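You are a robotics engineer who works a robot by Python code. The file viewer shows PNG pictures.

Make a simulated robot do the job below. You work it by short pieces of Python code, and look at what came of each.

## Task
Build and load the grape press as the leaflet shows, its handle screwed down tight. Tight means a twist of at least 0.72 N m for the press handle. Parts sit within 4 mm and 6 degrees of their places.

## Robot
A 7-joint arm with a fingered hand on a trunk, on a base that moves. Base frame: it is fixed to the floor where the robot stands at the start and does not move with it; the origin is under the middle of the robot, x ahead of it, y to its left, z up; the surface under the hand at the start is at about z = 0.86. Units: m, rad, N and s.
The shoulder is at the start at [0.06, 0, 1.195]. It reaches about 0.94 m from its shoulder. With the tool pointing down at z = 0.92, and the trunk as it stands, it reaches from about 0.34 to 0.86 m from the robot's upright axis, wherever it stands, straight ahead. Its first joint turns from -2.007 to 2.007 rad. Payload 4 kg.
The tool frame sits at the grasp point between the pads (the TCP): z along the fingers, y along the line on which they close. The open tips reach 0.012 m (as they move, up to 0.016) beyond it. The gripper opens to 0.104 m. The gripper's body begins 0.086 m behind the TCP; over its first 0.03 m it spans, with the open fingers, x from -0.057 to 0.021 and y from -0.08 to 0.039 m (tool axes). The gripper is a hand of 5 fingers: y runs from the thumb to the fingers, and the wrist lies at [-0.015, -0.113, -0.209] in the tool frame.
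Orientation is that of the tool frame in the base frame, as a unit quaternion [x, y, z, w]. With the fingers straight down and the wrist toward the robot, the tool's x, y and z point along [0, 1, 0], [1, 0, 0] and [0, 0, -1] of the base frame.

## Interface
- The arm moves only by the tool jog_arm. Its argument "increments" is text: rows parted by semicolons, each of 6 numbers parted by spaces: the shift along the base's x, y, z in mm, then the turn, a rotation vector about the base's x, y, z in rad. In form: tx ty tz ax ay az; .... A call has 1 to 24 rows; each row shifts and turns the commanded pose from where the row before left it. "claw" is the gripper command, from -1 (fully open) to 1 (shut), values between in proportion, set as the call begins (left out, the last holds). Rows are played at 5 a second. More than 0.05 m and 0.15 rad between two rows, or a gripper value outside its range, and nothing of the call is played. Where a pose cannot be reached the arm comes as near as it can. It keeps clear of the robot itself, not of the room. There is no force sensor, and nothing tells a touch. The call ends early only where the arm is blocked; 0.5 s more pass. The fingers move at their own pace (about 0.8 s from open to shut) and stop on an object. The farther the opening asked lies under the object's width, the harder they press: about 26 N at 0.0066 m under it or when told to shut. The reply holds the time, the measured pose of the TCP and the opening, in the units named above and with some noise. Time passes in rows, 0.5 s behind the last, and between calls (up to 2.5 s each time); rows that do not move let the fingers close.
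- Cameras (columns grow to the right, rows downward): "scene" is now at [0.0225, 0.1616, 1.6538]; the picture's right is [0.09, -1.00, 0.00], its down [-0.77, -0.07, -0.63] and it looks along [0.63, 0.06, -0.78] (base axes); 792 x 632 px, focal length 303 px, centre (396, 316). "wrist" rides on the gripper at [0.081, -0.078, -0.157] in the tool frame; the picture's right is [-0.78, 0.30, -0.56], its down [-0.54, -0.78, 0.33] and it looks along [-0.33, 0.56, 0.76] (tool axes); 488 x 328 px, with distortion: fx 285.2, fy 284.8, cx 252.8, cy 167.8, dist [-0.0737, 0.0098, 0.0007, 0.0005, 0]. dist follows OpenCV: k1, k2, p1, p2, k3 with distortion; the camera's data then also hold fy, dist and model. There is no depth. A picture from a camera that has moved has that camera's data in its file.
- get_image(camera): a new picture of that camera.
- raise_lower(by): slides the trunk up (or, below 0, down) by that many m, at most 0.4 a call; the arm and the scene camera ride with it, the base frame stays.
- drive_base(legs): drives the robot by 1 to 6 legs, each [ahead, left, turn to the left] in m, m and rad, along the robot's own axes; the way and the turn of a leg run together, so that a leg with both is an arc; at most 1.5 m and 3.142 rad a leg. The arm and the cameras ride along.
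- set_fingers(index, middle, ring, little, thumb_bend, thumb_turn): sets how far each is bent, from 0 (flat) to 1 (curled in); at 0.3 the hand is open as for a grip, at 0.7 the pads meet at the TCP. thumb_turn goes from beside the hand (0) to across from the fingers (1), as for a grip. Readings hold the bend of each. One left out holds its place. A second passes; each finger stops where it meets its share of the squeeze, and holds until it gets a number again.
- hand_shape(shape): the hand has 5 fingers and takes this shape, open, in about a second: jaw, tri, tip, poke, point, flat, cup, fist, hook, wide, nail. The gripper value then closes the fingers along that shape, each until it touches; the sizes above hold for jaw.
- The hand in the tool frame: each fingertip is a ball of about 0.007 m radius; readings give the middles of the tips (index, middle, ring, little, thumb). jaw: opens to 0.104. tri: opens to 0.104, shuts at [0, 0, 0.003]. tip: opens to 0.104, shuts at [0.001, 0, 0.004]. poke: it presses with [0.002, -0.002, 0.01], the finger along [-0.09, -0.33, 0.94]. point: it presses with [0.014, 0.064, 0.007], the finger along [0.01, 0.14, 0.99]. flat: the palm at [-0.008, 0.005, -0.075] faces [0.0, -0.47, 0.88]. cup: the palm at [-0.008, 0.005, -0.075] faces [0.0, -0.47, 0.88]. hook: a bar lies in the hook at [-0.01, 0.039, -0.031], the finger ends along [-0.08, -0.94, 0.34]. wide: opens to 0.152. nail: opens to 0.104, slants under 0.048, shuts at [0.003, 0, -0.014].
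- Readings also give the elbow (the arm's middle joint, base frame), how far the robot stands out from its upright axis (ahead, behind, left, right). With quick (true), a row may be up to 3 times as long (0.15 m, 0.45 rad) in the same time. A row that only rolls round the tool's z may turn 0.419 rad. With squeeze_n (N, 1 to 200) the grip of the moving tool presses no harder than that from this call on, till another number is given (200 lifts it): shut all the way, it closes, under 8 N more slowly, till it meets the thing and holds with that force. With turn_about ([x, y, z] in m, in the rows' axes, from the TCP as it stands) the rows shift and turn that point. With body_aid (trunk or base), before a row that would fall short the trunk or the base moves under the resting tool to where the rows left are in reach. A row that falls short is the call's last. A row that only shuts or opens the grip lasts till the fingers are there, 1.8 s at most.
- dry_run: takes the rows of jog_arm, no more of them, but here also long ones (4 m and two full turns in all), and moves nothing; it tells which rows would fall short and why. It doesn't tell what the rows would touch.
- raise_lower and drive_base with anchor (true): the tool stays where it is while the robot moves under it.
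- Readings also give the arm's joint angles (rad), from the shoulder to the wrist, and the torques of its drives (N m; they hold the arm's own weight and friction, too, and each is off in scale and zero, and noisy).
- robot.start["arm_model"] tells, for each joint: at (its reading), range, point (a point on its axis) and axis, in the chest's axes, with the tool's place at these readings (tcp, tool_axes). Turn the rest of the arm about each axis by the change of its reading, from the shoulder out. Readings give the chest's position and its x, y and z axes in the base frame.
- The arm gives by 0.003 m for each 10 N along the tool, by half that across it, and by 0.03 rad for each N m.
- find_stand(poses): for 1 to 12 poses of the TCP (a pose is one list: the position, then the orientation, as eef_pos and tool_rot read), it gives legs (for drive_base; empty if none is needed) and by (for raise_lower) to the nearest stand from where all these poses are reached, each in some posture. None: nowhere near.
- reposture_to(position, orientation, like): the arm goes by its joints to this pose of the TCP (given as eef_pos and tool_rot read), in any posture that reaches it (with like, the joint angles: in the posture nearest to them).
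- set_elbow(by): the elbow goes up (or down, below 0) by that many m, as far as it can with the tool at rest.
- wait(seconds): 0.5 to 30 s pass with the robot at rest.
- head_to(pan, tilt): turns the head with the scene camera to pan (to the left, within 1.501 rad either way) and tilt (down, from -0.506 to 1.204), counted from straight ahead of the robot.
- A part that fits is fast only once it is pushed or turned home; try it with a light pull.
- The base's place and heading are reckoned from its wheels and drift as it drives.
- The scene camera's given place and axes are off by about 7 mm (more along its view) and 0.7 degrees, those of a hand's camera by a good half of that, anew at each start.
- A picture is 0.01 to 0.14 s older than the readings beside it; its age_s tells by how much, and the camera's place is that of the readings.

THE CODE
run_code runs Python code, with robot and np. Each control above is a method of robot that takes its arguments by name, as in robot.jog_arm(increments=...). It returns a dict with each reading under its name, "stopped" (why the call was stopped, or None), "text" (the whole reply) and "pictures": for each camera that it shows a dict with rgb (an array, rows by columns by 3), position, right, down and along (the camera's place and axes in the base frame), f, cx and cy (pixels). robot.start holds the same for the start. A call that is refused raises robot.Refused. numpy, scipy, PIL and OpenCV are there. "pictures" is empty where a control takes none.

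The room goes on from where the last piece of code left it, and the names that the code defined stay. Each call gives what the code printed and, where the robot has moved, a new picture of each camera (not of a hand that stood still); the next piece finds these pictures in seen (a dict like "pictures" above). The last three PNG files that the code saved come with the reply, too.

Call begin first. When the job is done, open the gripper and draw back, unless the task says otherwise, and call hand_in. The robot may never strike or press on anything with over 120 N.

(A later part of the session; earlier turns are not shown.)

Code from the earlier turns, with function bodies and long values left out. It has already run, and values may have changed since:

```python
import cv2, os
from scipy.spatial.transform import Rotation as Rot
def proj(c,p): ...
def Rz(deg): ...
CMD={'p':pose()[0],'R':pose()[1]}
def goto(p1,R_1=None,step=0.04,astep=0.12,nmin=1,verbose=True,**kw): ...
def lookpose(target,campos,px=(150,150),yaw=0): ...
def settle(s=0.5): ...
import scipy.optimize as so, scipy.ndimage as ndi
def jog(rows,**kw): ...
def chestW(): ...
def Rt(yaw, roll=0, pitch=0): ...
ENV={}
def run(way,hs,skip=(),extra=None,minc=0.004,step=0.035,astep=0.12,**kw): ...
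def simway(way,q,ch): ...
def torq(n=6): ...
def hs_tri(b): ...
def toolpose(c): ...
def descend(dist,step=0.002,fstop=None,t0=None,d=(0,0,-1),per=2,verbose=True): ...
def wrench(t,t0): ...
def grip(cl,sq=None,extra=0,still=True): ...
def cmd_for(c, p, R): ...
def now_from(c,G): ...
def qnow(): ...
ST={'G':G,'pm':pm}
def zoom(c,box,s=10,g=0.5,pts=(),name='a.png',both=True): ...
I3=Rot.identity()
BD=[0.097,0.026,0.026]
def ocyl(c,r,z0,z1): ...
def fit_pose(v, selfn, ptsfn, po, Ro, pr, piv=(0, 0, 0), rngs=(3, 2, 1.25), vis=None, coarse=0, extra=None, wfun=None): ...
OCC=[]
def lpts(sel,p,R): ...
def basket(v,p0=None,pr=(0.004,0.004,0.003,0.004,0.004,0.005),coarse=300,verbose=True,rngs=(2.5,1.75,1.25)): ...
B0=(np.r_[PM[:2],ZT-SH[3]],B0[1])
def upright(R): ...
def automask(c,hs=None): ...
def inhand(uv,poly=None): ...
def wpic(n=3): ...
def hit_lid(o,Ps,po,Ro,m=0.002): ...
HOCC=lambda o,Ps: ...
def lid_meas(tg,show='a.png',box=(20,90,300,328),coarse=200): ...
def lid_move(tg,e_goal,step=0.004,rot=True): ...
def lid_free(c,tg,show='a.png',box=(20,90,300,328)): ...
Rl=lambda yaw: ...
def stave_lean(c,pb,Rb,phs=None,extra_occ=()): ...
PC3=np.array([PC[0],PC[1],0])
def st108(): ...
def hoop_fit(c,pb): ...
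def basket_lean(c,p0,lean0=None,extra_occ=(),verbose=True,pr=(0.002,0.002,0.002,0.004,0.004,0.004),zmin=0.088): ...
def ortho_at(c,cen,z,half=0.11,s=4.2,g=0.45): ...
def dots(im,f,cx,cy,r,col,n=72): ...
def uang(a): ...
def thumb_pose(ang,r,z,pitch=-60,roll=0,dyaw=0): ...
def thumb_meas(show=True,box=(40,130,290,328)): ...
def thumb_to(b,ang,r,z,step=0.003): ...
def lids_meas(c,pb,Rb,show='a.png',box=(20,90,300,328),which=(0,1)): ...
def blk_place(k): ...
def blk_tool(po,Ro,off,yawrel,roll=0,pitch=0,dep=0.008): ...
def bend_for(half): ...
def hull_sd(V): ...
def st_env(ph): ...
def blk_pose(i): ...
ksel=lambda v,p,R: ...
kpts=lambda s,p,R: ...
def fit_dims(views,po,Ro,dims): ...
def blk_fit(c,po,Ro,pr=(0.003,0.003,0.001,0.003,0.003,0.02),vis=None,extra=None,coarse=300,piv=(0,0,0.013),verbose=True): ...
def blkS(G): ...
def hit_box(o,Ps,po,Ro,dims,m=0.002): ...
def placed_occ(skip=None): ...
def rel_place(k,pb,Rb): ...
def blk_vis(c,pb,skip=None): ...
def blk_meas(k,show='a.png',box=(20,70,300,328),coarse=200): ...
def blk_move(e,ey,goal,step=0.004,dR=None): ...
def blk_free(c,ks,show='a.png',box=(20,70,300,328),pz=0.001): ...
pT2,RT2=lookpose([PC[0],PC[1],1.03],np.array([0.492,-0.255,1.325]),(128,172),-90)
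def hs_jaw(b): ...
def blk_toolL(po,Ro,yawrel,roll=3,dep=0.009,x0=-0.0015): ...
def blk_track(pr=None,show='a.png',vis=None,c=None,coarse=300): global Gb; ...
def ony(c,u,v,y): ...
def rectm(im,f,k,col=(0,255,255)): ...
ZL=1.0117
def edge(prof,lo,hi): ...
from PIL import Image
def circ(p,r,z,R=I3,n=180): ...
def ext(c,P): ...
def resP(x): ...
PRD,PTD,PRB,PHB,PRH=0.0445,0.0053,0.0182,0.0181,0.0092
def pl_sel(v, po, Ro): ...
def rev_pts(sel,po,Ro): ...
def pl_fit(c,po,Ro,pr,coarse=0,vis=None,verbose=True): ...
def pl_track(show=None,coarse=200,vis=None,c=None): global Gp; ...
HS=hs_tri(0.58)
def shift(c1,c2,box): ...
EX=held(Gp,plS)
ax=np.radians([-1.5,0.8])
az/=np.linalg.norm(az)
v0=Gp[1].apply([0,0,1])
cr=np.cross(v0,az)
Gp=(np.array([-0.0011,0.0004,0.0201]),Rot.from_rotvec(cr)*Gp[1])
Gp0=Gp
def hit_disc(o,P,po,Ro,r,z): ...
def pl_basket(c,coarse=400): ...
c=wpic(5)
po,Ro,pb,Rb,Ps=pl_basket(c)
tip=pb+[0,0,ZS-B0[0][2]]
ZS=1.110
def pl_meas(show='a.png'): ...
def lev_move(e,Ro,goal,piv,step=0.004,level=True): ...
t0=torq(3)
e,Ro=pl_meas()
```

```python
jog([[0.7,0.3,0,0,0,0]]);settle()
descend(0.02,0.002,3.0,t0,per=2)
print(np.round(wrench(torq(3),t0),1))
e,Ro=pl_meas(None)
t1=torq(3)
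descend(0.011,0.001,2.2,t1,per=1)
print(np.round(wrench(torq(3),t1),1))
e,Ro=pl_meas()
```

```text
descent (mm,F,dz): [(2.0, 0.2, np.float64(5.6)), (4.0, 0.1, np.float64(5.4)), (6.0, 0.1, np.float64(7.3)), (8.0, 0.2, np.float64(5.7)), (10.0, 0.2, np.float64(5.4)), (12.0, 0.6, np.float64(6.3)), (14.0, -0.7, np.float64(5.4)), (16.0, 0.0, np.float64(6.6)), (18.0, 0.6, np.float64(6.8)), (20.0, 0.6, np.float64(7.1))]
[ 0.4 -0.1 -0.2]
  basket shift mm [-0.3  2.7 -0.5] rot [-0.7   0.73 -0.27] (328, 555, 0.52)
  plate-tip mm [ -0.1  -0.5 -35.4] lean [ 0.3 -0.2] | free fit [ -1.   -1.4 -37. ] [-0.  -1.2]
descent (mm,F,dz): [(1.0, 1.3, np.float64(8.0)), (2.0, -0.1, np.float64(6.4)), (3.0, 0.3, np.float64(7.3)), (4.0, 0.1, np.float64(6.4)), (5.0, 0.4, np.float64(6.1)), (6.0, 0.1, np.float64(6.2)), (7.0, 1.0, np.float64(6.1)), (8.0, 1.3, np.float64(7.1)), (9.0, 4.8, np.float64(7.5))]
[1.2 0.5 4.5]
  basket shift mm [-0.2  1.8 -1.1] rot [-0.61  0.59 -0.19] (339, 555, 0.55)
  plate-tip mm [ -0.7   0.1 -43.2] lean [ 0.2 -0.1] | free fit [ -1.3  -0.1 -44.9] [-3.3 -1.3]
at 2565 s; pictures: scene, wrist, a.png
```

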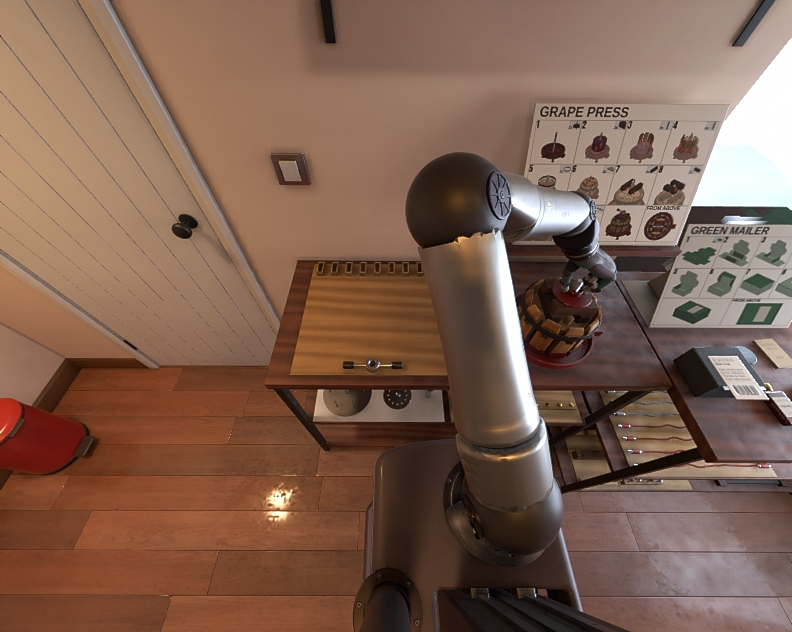

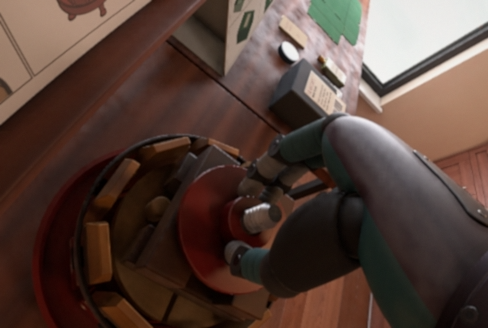

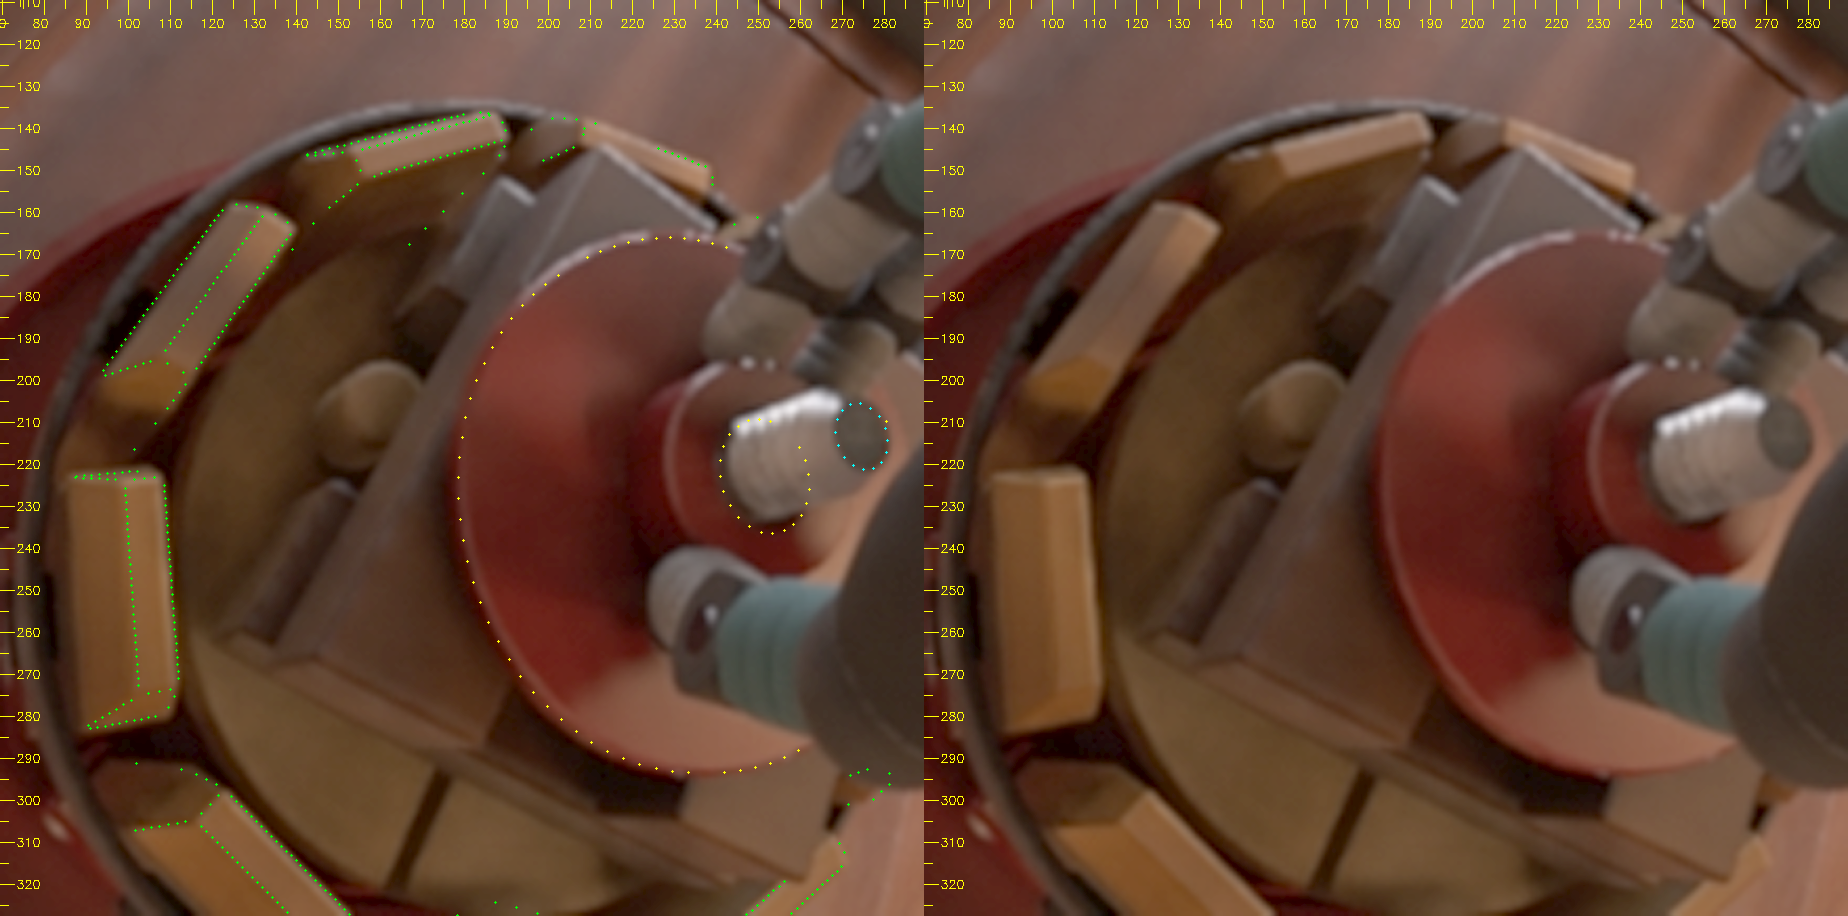

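```python
jog([[0,0,1.3,0,0,0]]);settle();print(np.round(wrench(torq(3),t1),1))
grip(0.2);grip(-0.15)
goto(CMD['p']+[0,0,0.02],step=0.003,verbose=False)
goto(CMD['p']+[0,0,0.045],step=0.008)
ZP=1.0665
ENV['plate']=ocyl(PC3[:2],PRD,ZP,ZP+PTD);ENV['boss']=ocyl(PC3[:2],PRB,ZP,ZP+PHB)
HS=hs_tri(0.47)
run([(pT2,RT2)],HS,step=0.015,astep=0.06);settle()
c=wpic(5);cT9=c
def PLOCC(o,Ps): return hit_disc(o,Ps,ST['pb']+[0,0,ZP-B0[0][2]],I3,PRD+0.002,0.003)
OCC[:]=[HOCC,PLOCC]+placed_occ()
pb,Rb,Ps=basket(c,ST['pb'],pr=(0.003,0.003,0.002,0.003,0.003,0.004),coarse=400);ST['pb']=pb;ST['Rb']=Rb
def top_ortho(c,name='a.png'):
    pb=ST['pb'];dz=pb[2]-B0[0][2];ims=[]
    for ks,z in [(['L','R'],ZL+BD[2]),(['F','N'],ZL+2*BD[2])]:
        im,f=ortho_at(c,pb,z+dz+0.001,half=0.07,s=6.5)
        for k in ks:
            tp,tR=rel_place(k,pb,ST['Rb'])
            for sx,sy in [(a,b) for a in np.linspace(-1,1,21) for b in (-1,1)]+[(b,a) for a in np.linspace(-1,1,7) for b in (-1,1)]:
                q=tp+tR.apply([sx*BD[0]/2,sy*BD[1]/2,0])-pb;cv2.circle(im,f(q[0],q[1]),10,(0,255,255),-1,cv2.LINE_AA,3)
        ims.append(im)
    P=circ(pb+[0,0,ZP-B0[0][2]],PRD,PTD,n=60);o=c['position'];z=ZL+2*BD[2]+dz+0.001
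    for q in P:
        q=o+(q-o)*(z-o[2])/(q[2]-o[2])-pb;cv2.circle(im,f(q[0],q[1]),10,(255,255,0),-1,cv2.LINE_AA,3)
    Image.fromarray(np.hstack(ims)).save(name)
top_ortho(c)
```

```text
[-0.1 -1.   2.2]
grip w 0.0419 [0.54, 0.54, 0.95, 0.96, 0.54, 1.0] [[8.9, 27.5, 3.8], [-8.2, 28.6, 3.8], [-24.7, -7.4, -56.6], [-37.2, -8.1, -61.3], [0.5, -29.0, 2.9]]
grip w 0.0588 [0.47, 0.47, 0.95, 0.96, 0.48, 1.0] [[9.1, 37.4, 4.4], [-8.1, 37.4, 4.3], [-24.7, -7.4, -56.6], [-37.2, -8.1, -61.3], [-0.6, -38.0, 3.2]]
 cmd [ 0.4921 -0.2728  1.1453] err mm [ 1.  -2.2  6.7] deg [-0.1 -0.1  0.5] w 0.0588 q [-0.4   0.65 -1.12  1.61  0.01  0.86  1.03]
clearance: {} ik err 0.0000 margin 0.73 minq6 0.86 q [-0.18  0.42 -1.02  1.72  0.14  0.95  0.75]
 cmd [ 0.4113 -0.28    1.1501] err mm [ 1.2 -2.8  5.4] deg [-0.3 -0.3  0.6] w 0.0585 q [-0.18  0.4  -1.02  1.72  0.13  0.96  0.74]
  basket shift mm [-1.8  3.  -0.6] rot [0.16 0.4  0.02] (635, 768, 0.5)
at 2577 s; pictures: scene, wrist, a.png
```

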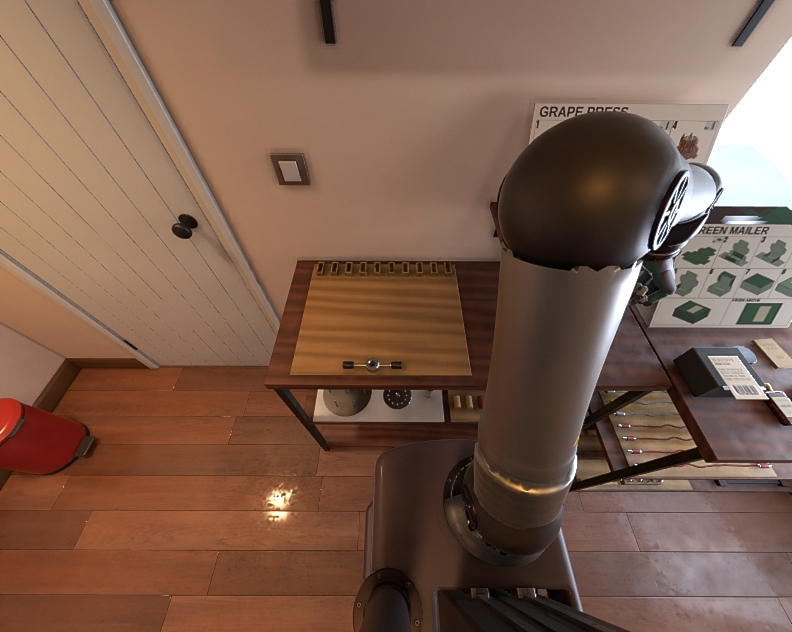

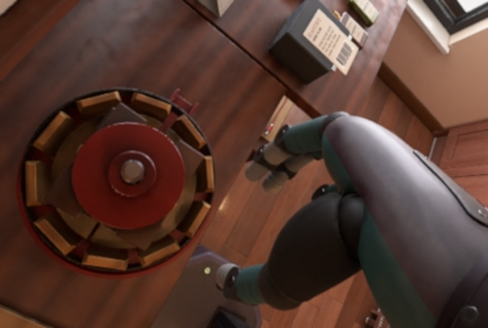

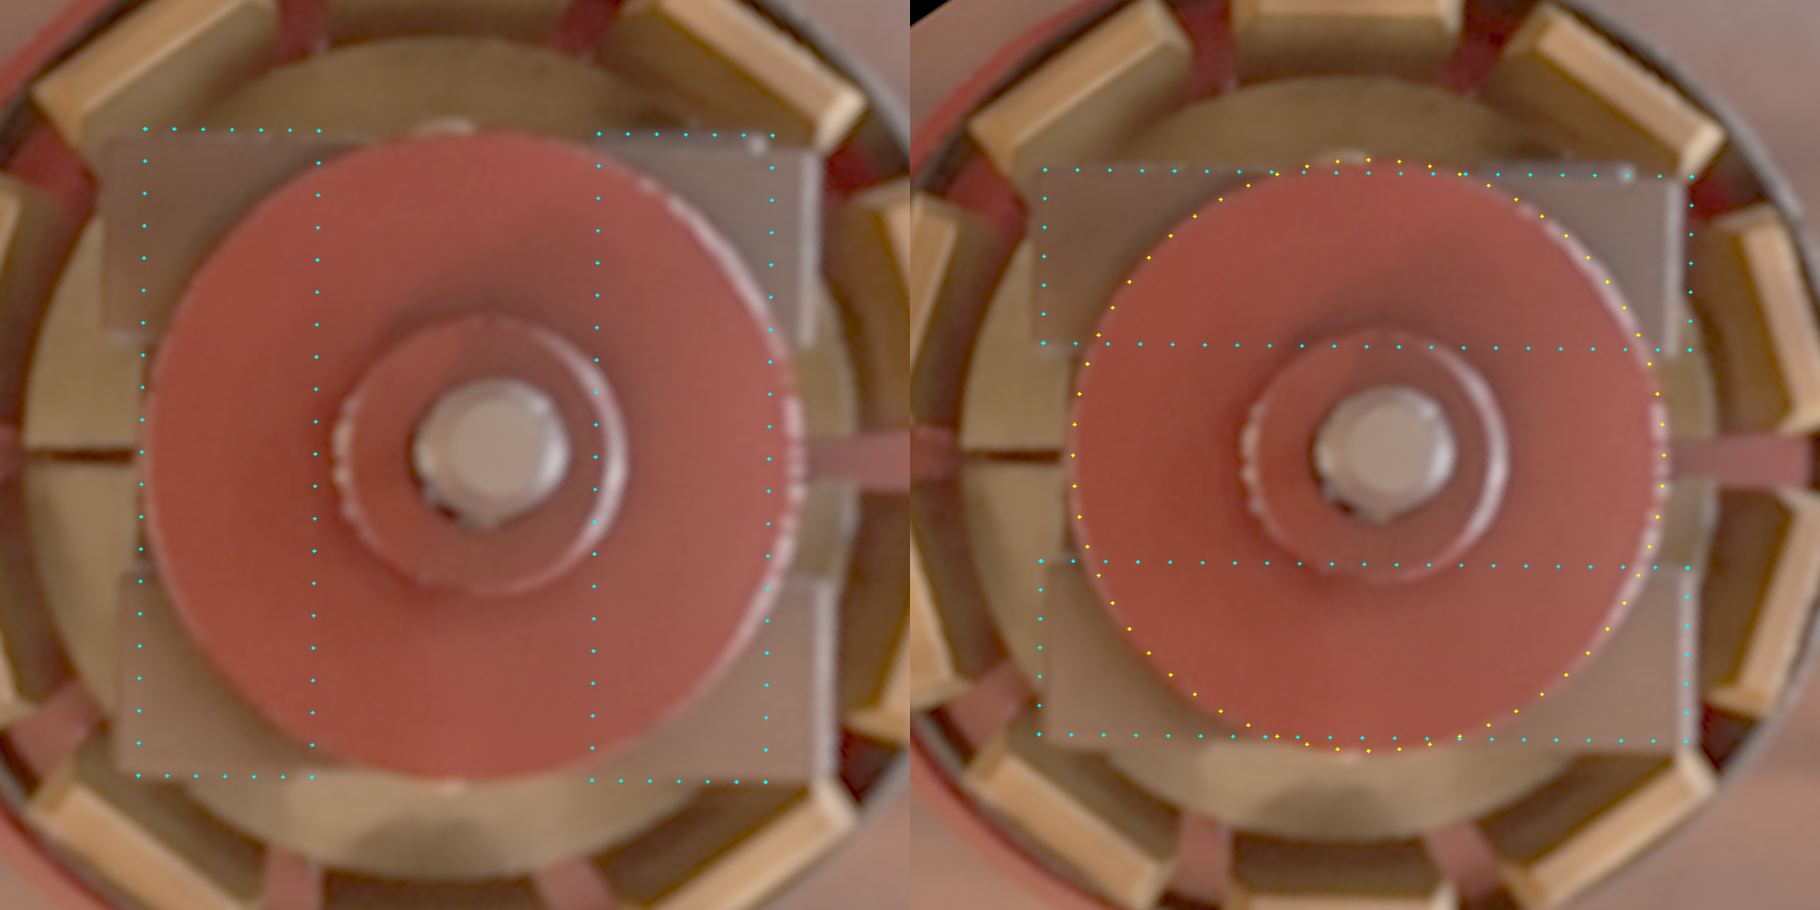

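```python
HD0=np.array([0.397,0.2066,0.870])
for yw in (0,-20,-40):
    pv,Rv=lookpose(HD0+[0,0,0.012],HD0+[0,0,0.27],px=(130,170),yaw=yw)
    way=[([0.45,-0.24,1.16],Rt(-85)),([0.50,-0.08,1.13],Rt(-75)),([0.50,0.06,1.06],Rt(-45)),(pv,Rv),([0.397,0.2066,0.95],Rt(yw)),([0.397,0.2066,0.885],Rt(yw))]
    print(yw,pv)
    for s in simway([(CMD['p'],CMD['R'])]+way,qnow(),chestW())[0][2:]:print('  ',s)
```

```text
0 [0.4064 0.1259 0.9636]
   [2] amp 0.5 mg 0.66 q6min 0.50 e 0.000 q [-1.17  0.57 -1.02  2.   -0.18  0.5   1.24]
   [3] amp 1.2 mg 0.52 q6min 0.31 e 0.000 q [-0.47  0.47 -0.17  2.13  0.01  0.31  0.32]
   [4] amp 2.3 mg 0.37 q6min -0.13 e 0.000 q [-1.39  0.69 -0.77  2.28  0.11 -0.13  0.74]
   [5] amp 1.4 mg 0.38 q6min -0.30 e 0.000 q [-1.29  0.9  -0.62  2.24  0.15 -0.3   0.81]
-20 [0.3783 0.1275 0.9636]
   [2] amp 0.5 mg 0.66 q6min 0.50 e 0.000 q [-1.17  0.57 -1.02  2.   -0.18  0.5   1.24]
   [3] amp 1.0 mg 0.44 q6min 0.32 e 0.000 q [-0.75  0.45 -0.41  2.22  0.04  0.32  0.71]
   [4] amp 1.9 mg 0.38 q6min 0.15 e 0.000 q [-1.58  0.82 -0.91  2.19  0.02  0.15  1.26]
   [5] amp 1.1 mg 0.40 q6min 0.02 e 0.000 q [-1.49  1.01 -0.78  2.15  0.08  0.02  1.32]
-40 [0.3524 0.1387 0.9636]
   [2] amp 0.5 mg 0.66 q6min 0.50 e 0.000 q [-1.17  0.57 -1.02  2.   -0.18  0.5   1.24]
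   [3] amp 0.8 mg 0.39 q6min 0.39 e 0.000 q [-1.03  0.47 -0.61  2.26  0.09  0.39  1.1 ]
   [4] amp 1.4 mg 0.37 q6min 0.38 e 0.000 q [-1.58  0.87 -0.91  2.07  0.01  0.45  1.58]
   [5] amp 1.0 mg 0.39 q6min 0.33 e 0.000 q [-1.51  1.04 -0.79  2.03  0.07  0.33  1.64]
at 2577 s; pictures: none, as the robot has not moved
```

```python
pv,Rv=lookpose(HD0+[0,0,0.012],HD0+[0,0,0.27],px=(130,170),yaw=-20)
way=[([0.45,-0.24,1.17],Rt(-85)),([0.50,-0.08,1.14],Rt(-75)),([0.50,0.06,1.06],Rt(-45)),(pv,Rv)]
run(way,HS,step=0.03,astep=0.1);settle()
cH1=wpic(5)
zoom(cH1,(20,60,240,280),4.2,0.6,[],name='a.png');print(cH1['position'])
```

```text
clearance: {} ik err 0.0000 margin 0.44 minq6 0.32 q [-0.71  0.45 -0.36  2.22 -0.03  0.32  0.77]
 cmd [0.3783 0.1275 0.9636] err mm [ 0.4 -1.8  6.6] deg [ 0.3 -0.5  0.6] w 0.0585 q [-0.75  0.42 -0.42  2.22  0.04  0.33  0.69]
[0.3935 0.202  1.1434]
at 2583 s; pictures: scene, wrist, a.png
```

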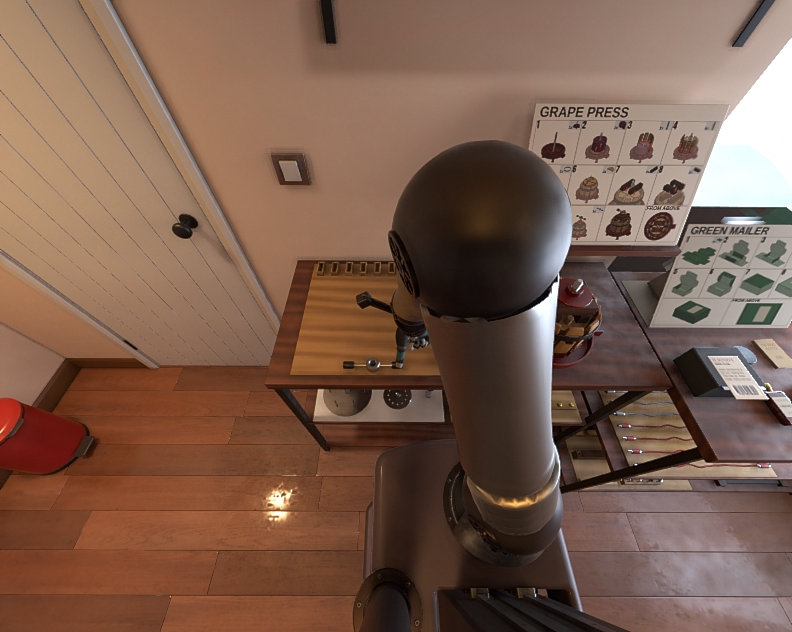

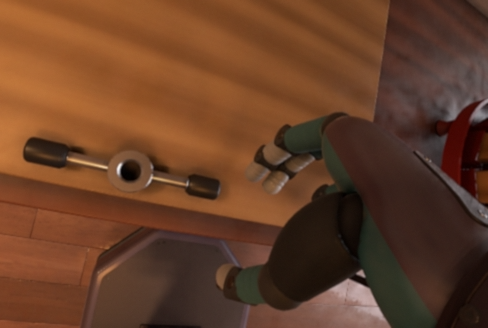

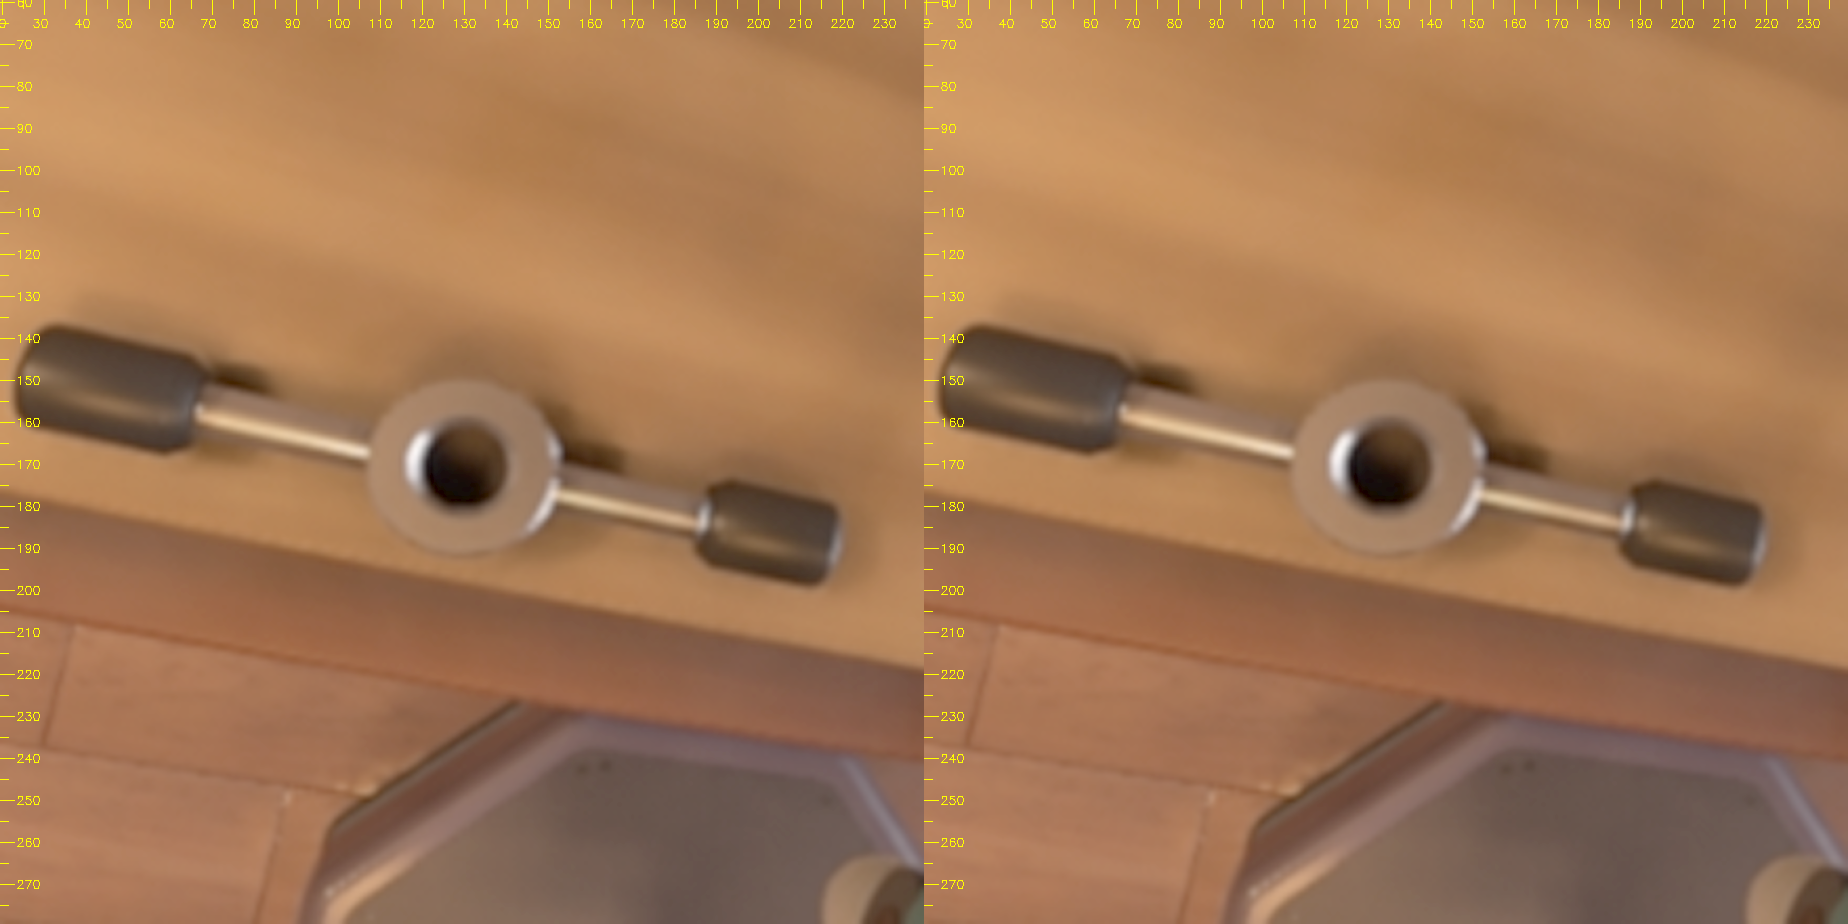

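```python
run([([0.397,0.2066,0.945],Rt(-20))],HS,step=0.015,astep=0.05);settle()
cH2=wpic(5)
zoom(cH2,(90,120,310,328),4.2,0.6,[],name='a.png');print(cH2['position'])
```

```text
clearance: {} ik err 0.0000 margin 0.39 minq6 0.14 q [-1.57  0.83 -0.9   2.19  0.01  0.14  1.26]
 cmd [0.397  0.2066 0.945 ] err mm [ 0.3 -2.8  7.4] deg [ 0.5 -0.2  0.5] w 0.0585 q [-1.57  0.8  -0.92  2.21  0.03  0.13  1.22]
[0.3507 0.3037 1.107 ]
at 2586 s; pictures: scene, wrist, a.png
```

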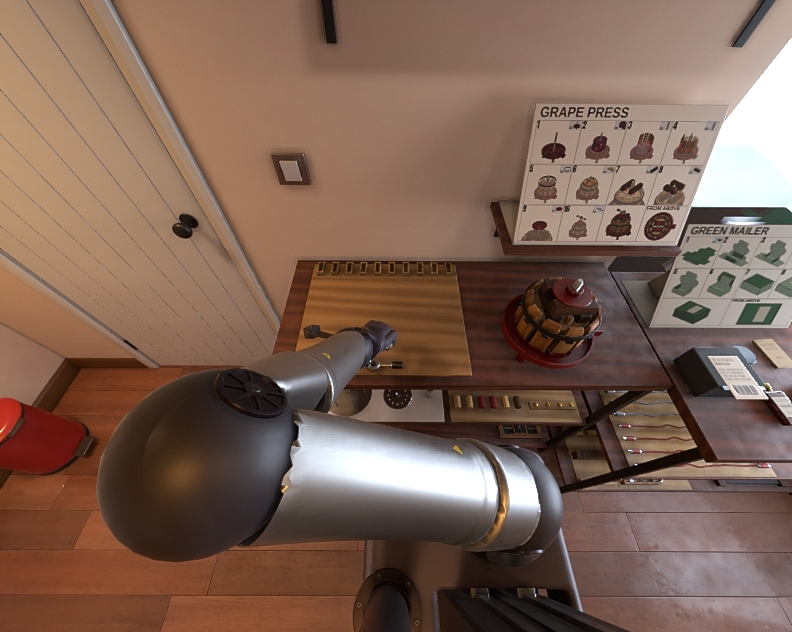

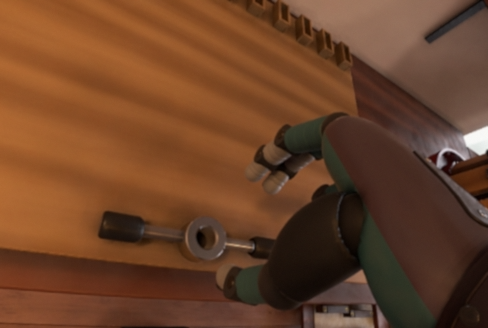

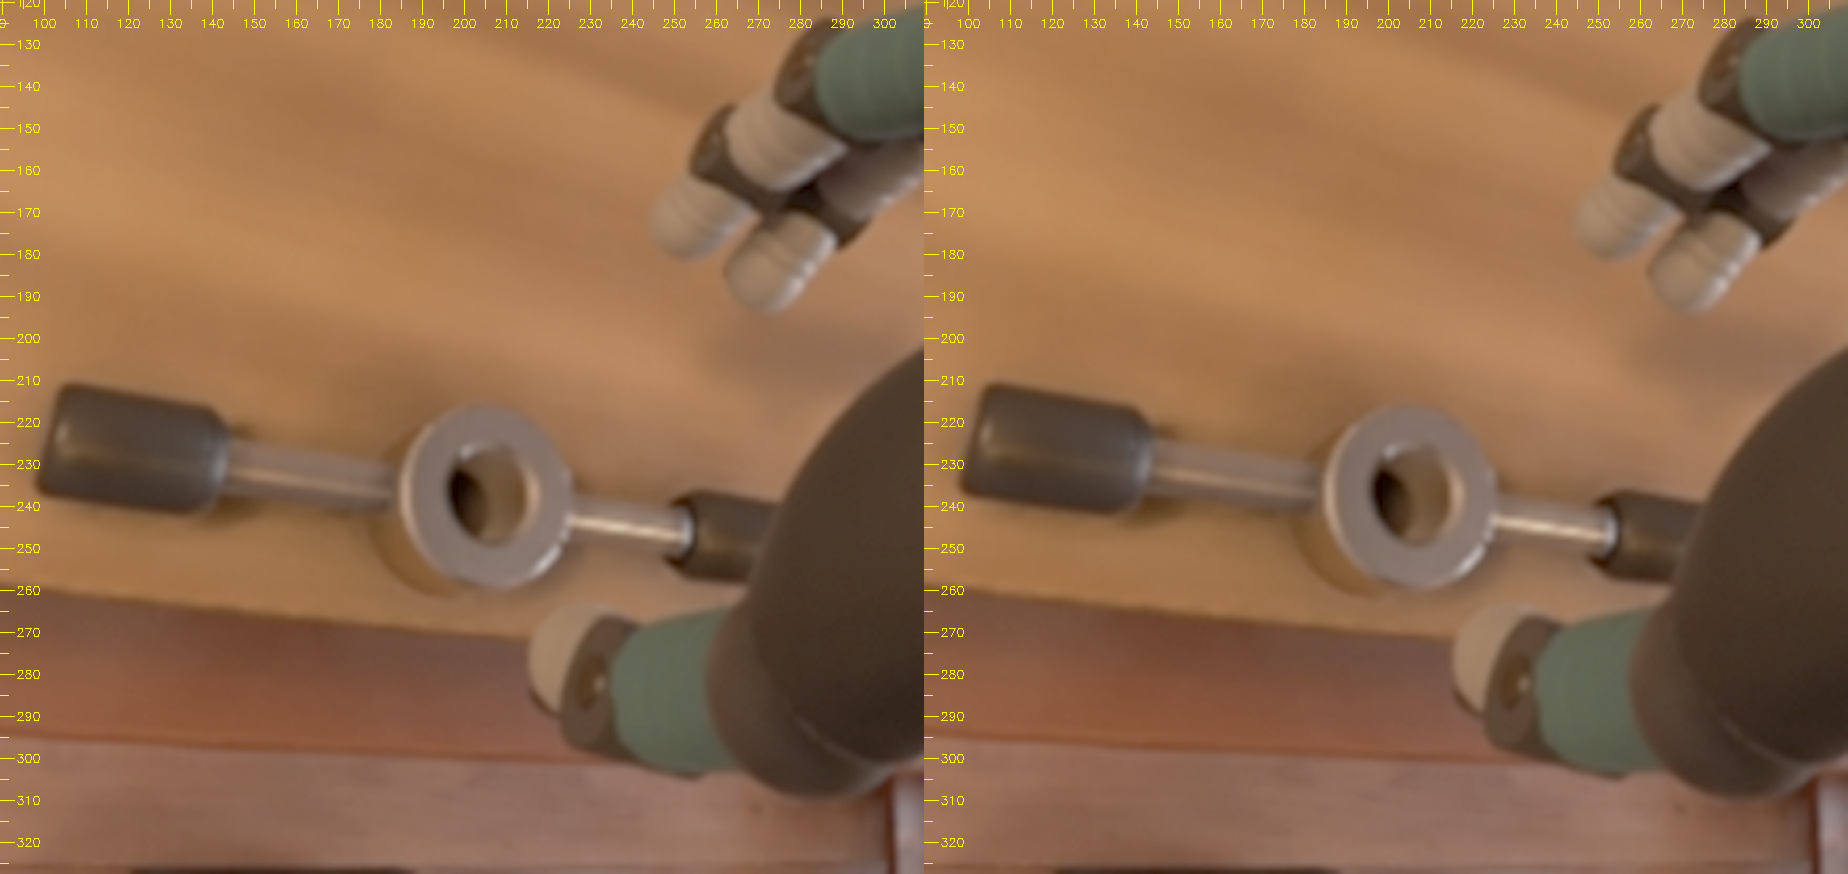

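```python
def grip_pts(p,R,sg,za,rg,r0,r1,ch=0.002):
    a=np.arange(48)*np.pi/24;o=[]
    for x,r in [(r0,rg-ch),(r0+ch,rg),(r1-ch,rg),(r1,rg-ch)]:
        o.append(np.stack([np.full(48,sg*x),r*np.cos(a),za+r*np.sin(a)],1))
    return p+R.apply(np.vstack(o))
def resH(x):
    p=x[:3];R=Rz(np.degrees(x[3]*10));rb,H,rh,za,rg,r0,r1=x[4:11];d=np.r_[x[11:13],0]
    o=[]
    o+=list(ext(cH1,circ(p,rb,H-0.001))-[106.7,153.3,149.3,192.0])
    o+=list(ext(cH1,circ(p,rh,H-0.0015))-[120,140.3,159,180.5])
    o+=list(ext(cH1,grip_pts(p,R,1,za,rg,r0,r1))-[22.8,69,136.7,167.3])
    o+=list(ext(cH1,grip_pts(p,R,-1,za,rg,r0,r1))-[185,220.2,173.8,199.3])
    p=p+d
    o+=list(ext(cH2,circ(p,rb,H-0.001))-[184.5,225.7,215.3,260.2])
    o+=list(ext(cH2,circ(p,rh,H-0.0015))[1:]-[215,226,249.5])
    o+=list(ext(cH2,grip_pts(p,R,1,za,rg,r0,r1))-[98.3,144,210.7,242])
    o+=[ext(cH2,circ(p,rb,0.001))[0]-177.3,ext(cH2,grip_pts(p,R,-1,za,rg,r0,r1))[0]-247.5,d[0]/0.002,d[1]/0.002,(p[2]-0.870)/0.003]
    return np.array(o)
s=so.least_squares(resH,[0.397,0.2066,0.870,0.157,0.018,0.021,0.008,0.011,0.01,0.052,0.079,0,0],x_scale=0.001);print(np.round(s.x*1000,1),np.degrees(s.x[3]*10),np.round(s.fun,1))
```

```text
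[396.2 204.9 869.8 156.   18.3  19.    8.8   9.4   9.5  50.9  79.6  -0.7   0.5] 89.38888588480597 [-0.1 -0.2 -0.7  0.4 -1.   1.2  0.9  0.5 -0.4  0.2 -0.4 -0.1  0.5 -0.2 -0.2 -0.4  0.3 -0.4  0.3  0.1  0.1  0.9 -1.1  0.3 -0.   0.1 -0.2  0.1 -0.4
 -0.3  0.2 -0.1]
at 2586 s; pictures: none, as the robot has not moved
```

```python
HR,HHt,HZA,HG,HR0,HR1,HRA=0.0183,0.019,0.0094,0.0095,0.051,0.0796,0.0052
def hd_sel(v,po,Ro):
    cl=Ro.inv().apply(v['position']-po);cy,cz=cl[1],cl[2]-HZA;D=np.hypot(cy,cz);a0=np.arctan2(cz,cy);o=[]
    for sg in(1,-1):
        for r,xs in((HG,np.arange(HR0+0.004,HR1-0.003,0.002)),(HRA,np.arange(0.028,0.046,0.003))):
            for s_ in(1,-1):
                a=a0+s_*np.arccos(r/D)
                o+=[[sg*x,r*np.cos(a),HZA+r*np.sin(a),1,0,0] for x in xs]
        # outer end: the half of the end circle that forms the outline
        far=(cl[0]*sg<HR1)
        for da in np.linspace(-0.8,0.8,7):
            a=a0+da+(0 if far else np.pi);r=HG-0.0012
            o.append([sg*(HR1-0.0005),r*np.cos(a),HZA+r*np.sin(a),0,-np.sin(a),np.cos(a)])
    for a in np.arange(36)*np.pi/18:
        o.append([(HR-0.0003)*np.cos(a),(HR-0.0003)*np.sin(a),HHt-0.0005,-np.sin(a),np.cos(a),0])
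    return np.array(o)
def hd_fit(c,po,Ro,pr,coarse=0,vis=None,verbose=True):
    po,Ro,inf,P=fit_pose(c,hd_sel,lpts,po,Ro,pr,piv=(0,0,HZA),coarse=coarse,vis=vis)
    ax=Ro.apply([0,0,1]);x=Ro.apply([1,0,0])
    if verbose: print('  handle',np.round(po,4),'lean deg',np.round(np.degrees(ax[:2]),1),'yaw %.1f'%np.degrees(np.arctan2(x[1],x[0])),inf)
    return po,Ro,P
po,Ro,P1=hd_fit(cH1,np.array([0.3962,0.2049,0.8698]),Rz(89.4),(0.002,0.002,0.002,0.005,0.005,0.02),coarse=200)
zoom(cH1,(20,110,240,220),4.2,0.6,[(P1,(0,255,255))],name='b.png')
po,Ro,P=hd_fit(cH2,po,Ro,(0.002,0.002,0.002,0.005,0.005,0.02),coarse=200)
p,R=cmd_for(cH2,po+[0,0,0.0155+0.017],Rt(-20));goto(p,R,step=0.006);settle()
c=wpic(4);po,Ro,P=hd_fit(c,po,Ro,(0.002,0.002,0.002,0.005,0.005,0.02),coarse=200)
print(np.round((toolpose(c)[0]-po)*1000,1))
zoom(c,(100,140,320,310),4.2,0.6,[(P,(0,255,255))],name='a.png')
```

```text
  handle [0.3958 0.205  0.8688] lean deg [-0.1 -0.5] yaw 89.5 (107, 118, 0.55)
  handle [0.395  0.2062 0.8719] lean deg [-0.1 -0.3] yaw 89.7 (81, 95, 0.56)
 cmd [0.395  0.2095 0.897 ] err mm [ 0.7 -4.5  7.4] deg [ 0.5 -0.2  0.5] w 0.0585 q [-1.51  0.94 -0.81  2.18  0.09  0.03  1.27]
  handle [0.3955 0.2072 0.8723] lean deg [-0.  -0.4] yaw 89.6 (67, 80, 0.53)
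[-0.1 -1.4 31.4]
at 2588 s; pictures: scene, wrist, b.png, a.png
```

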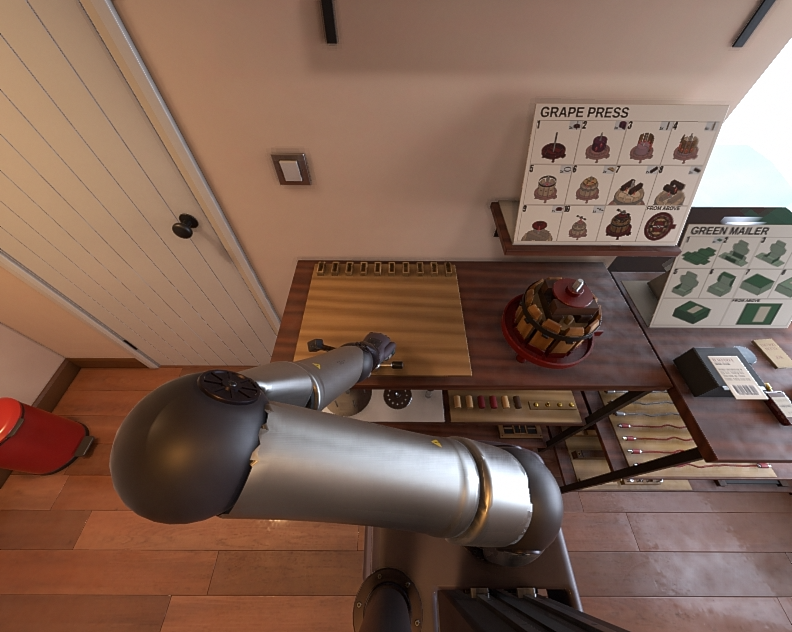

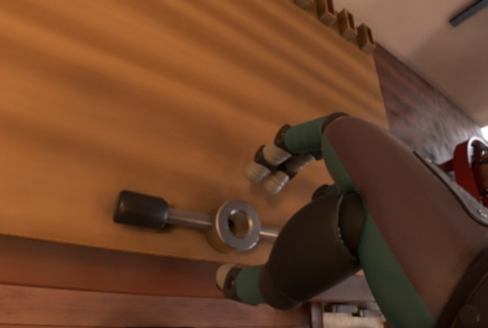

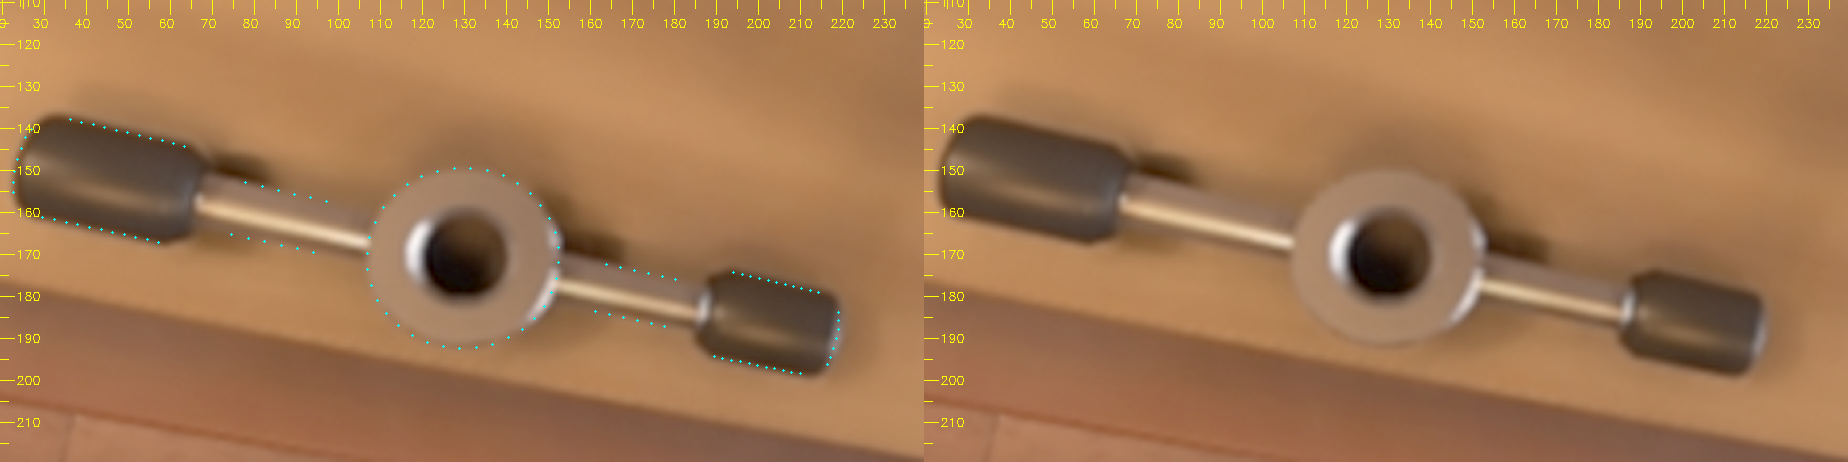

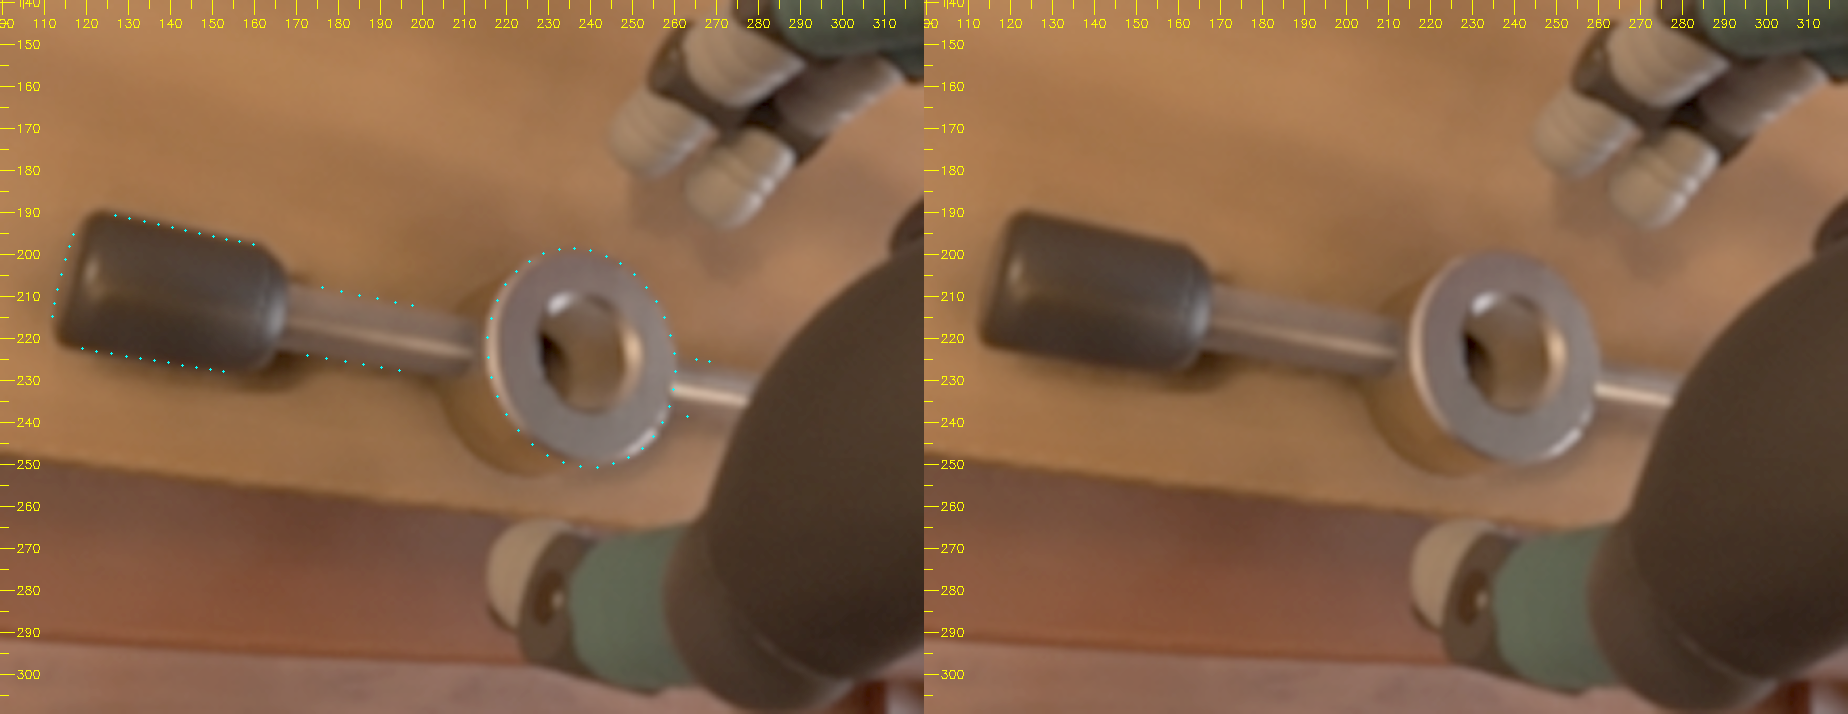

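```python
goto(CMD['p']+[0.0003,0.0005,-0.014],step=0.003,verbose=False);settle()
t0=torq(3)
o=descend(0.012,0.001,2.0,t0,per=1)
c=wpic(3);po,Ro,P=hd_fit(c,po,Ro,(0.002,0.002,0.002,0.005,0.005,0.02),coarse=200)
print(np.round((toolpose(c)[0]-po)*1000,1),toolpose(c)[0])
zoom(c,(100,140,320,310),4.2,0.6,[(P,(0,255,255))],name='a.png')
```

```text
descent (mm,F,dz): [(1.0, -0.4, np.float64(5.9)), (2.0, -0.3, np.float64(6.6)), (3.0, -1.1, np.float64(6.9)), (4.0, -0.1, np.float64(7.0)), (5.0, -0.3, np.float64(7.9)), (6.0, 0.0, np.float64(7.2)), (7.0, -0.0, np.float64(7.7)), (8.0, -0.3, np.float64(7.9)), (9.0, 0.1, np.float64(8.7)), (10.0, 3.4, np.float64(8.7))]
  handle [0.3952 0.2075 0.8719] lean deg [ 0.  -0.5] yaw 89.7 (61, 66, 0.44)
[ 0.5 -1.2  8.7] [0.3957 0.2063 0.8806]
at 2597 s; pictures: scene, wrist, a.png
```

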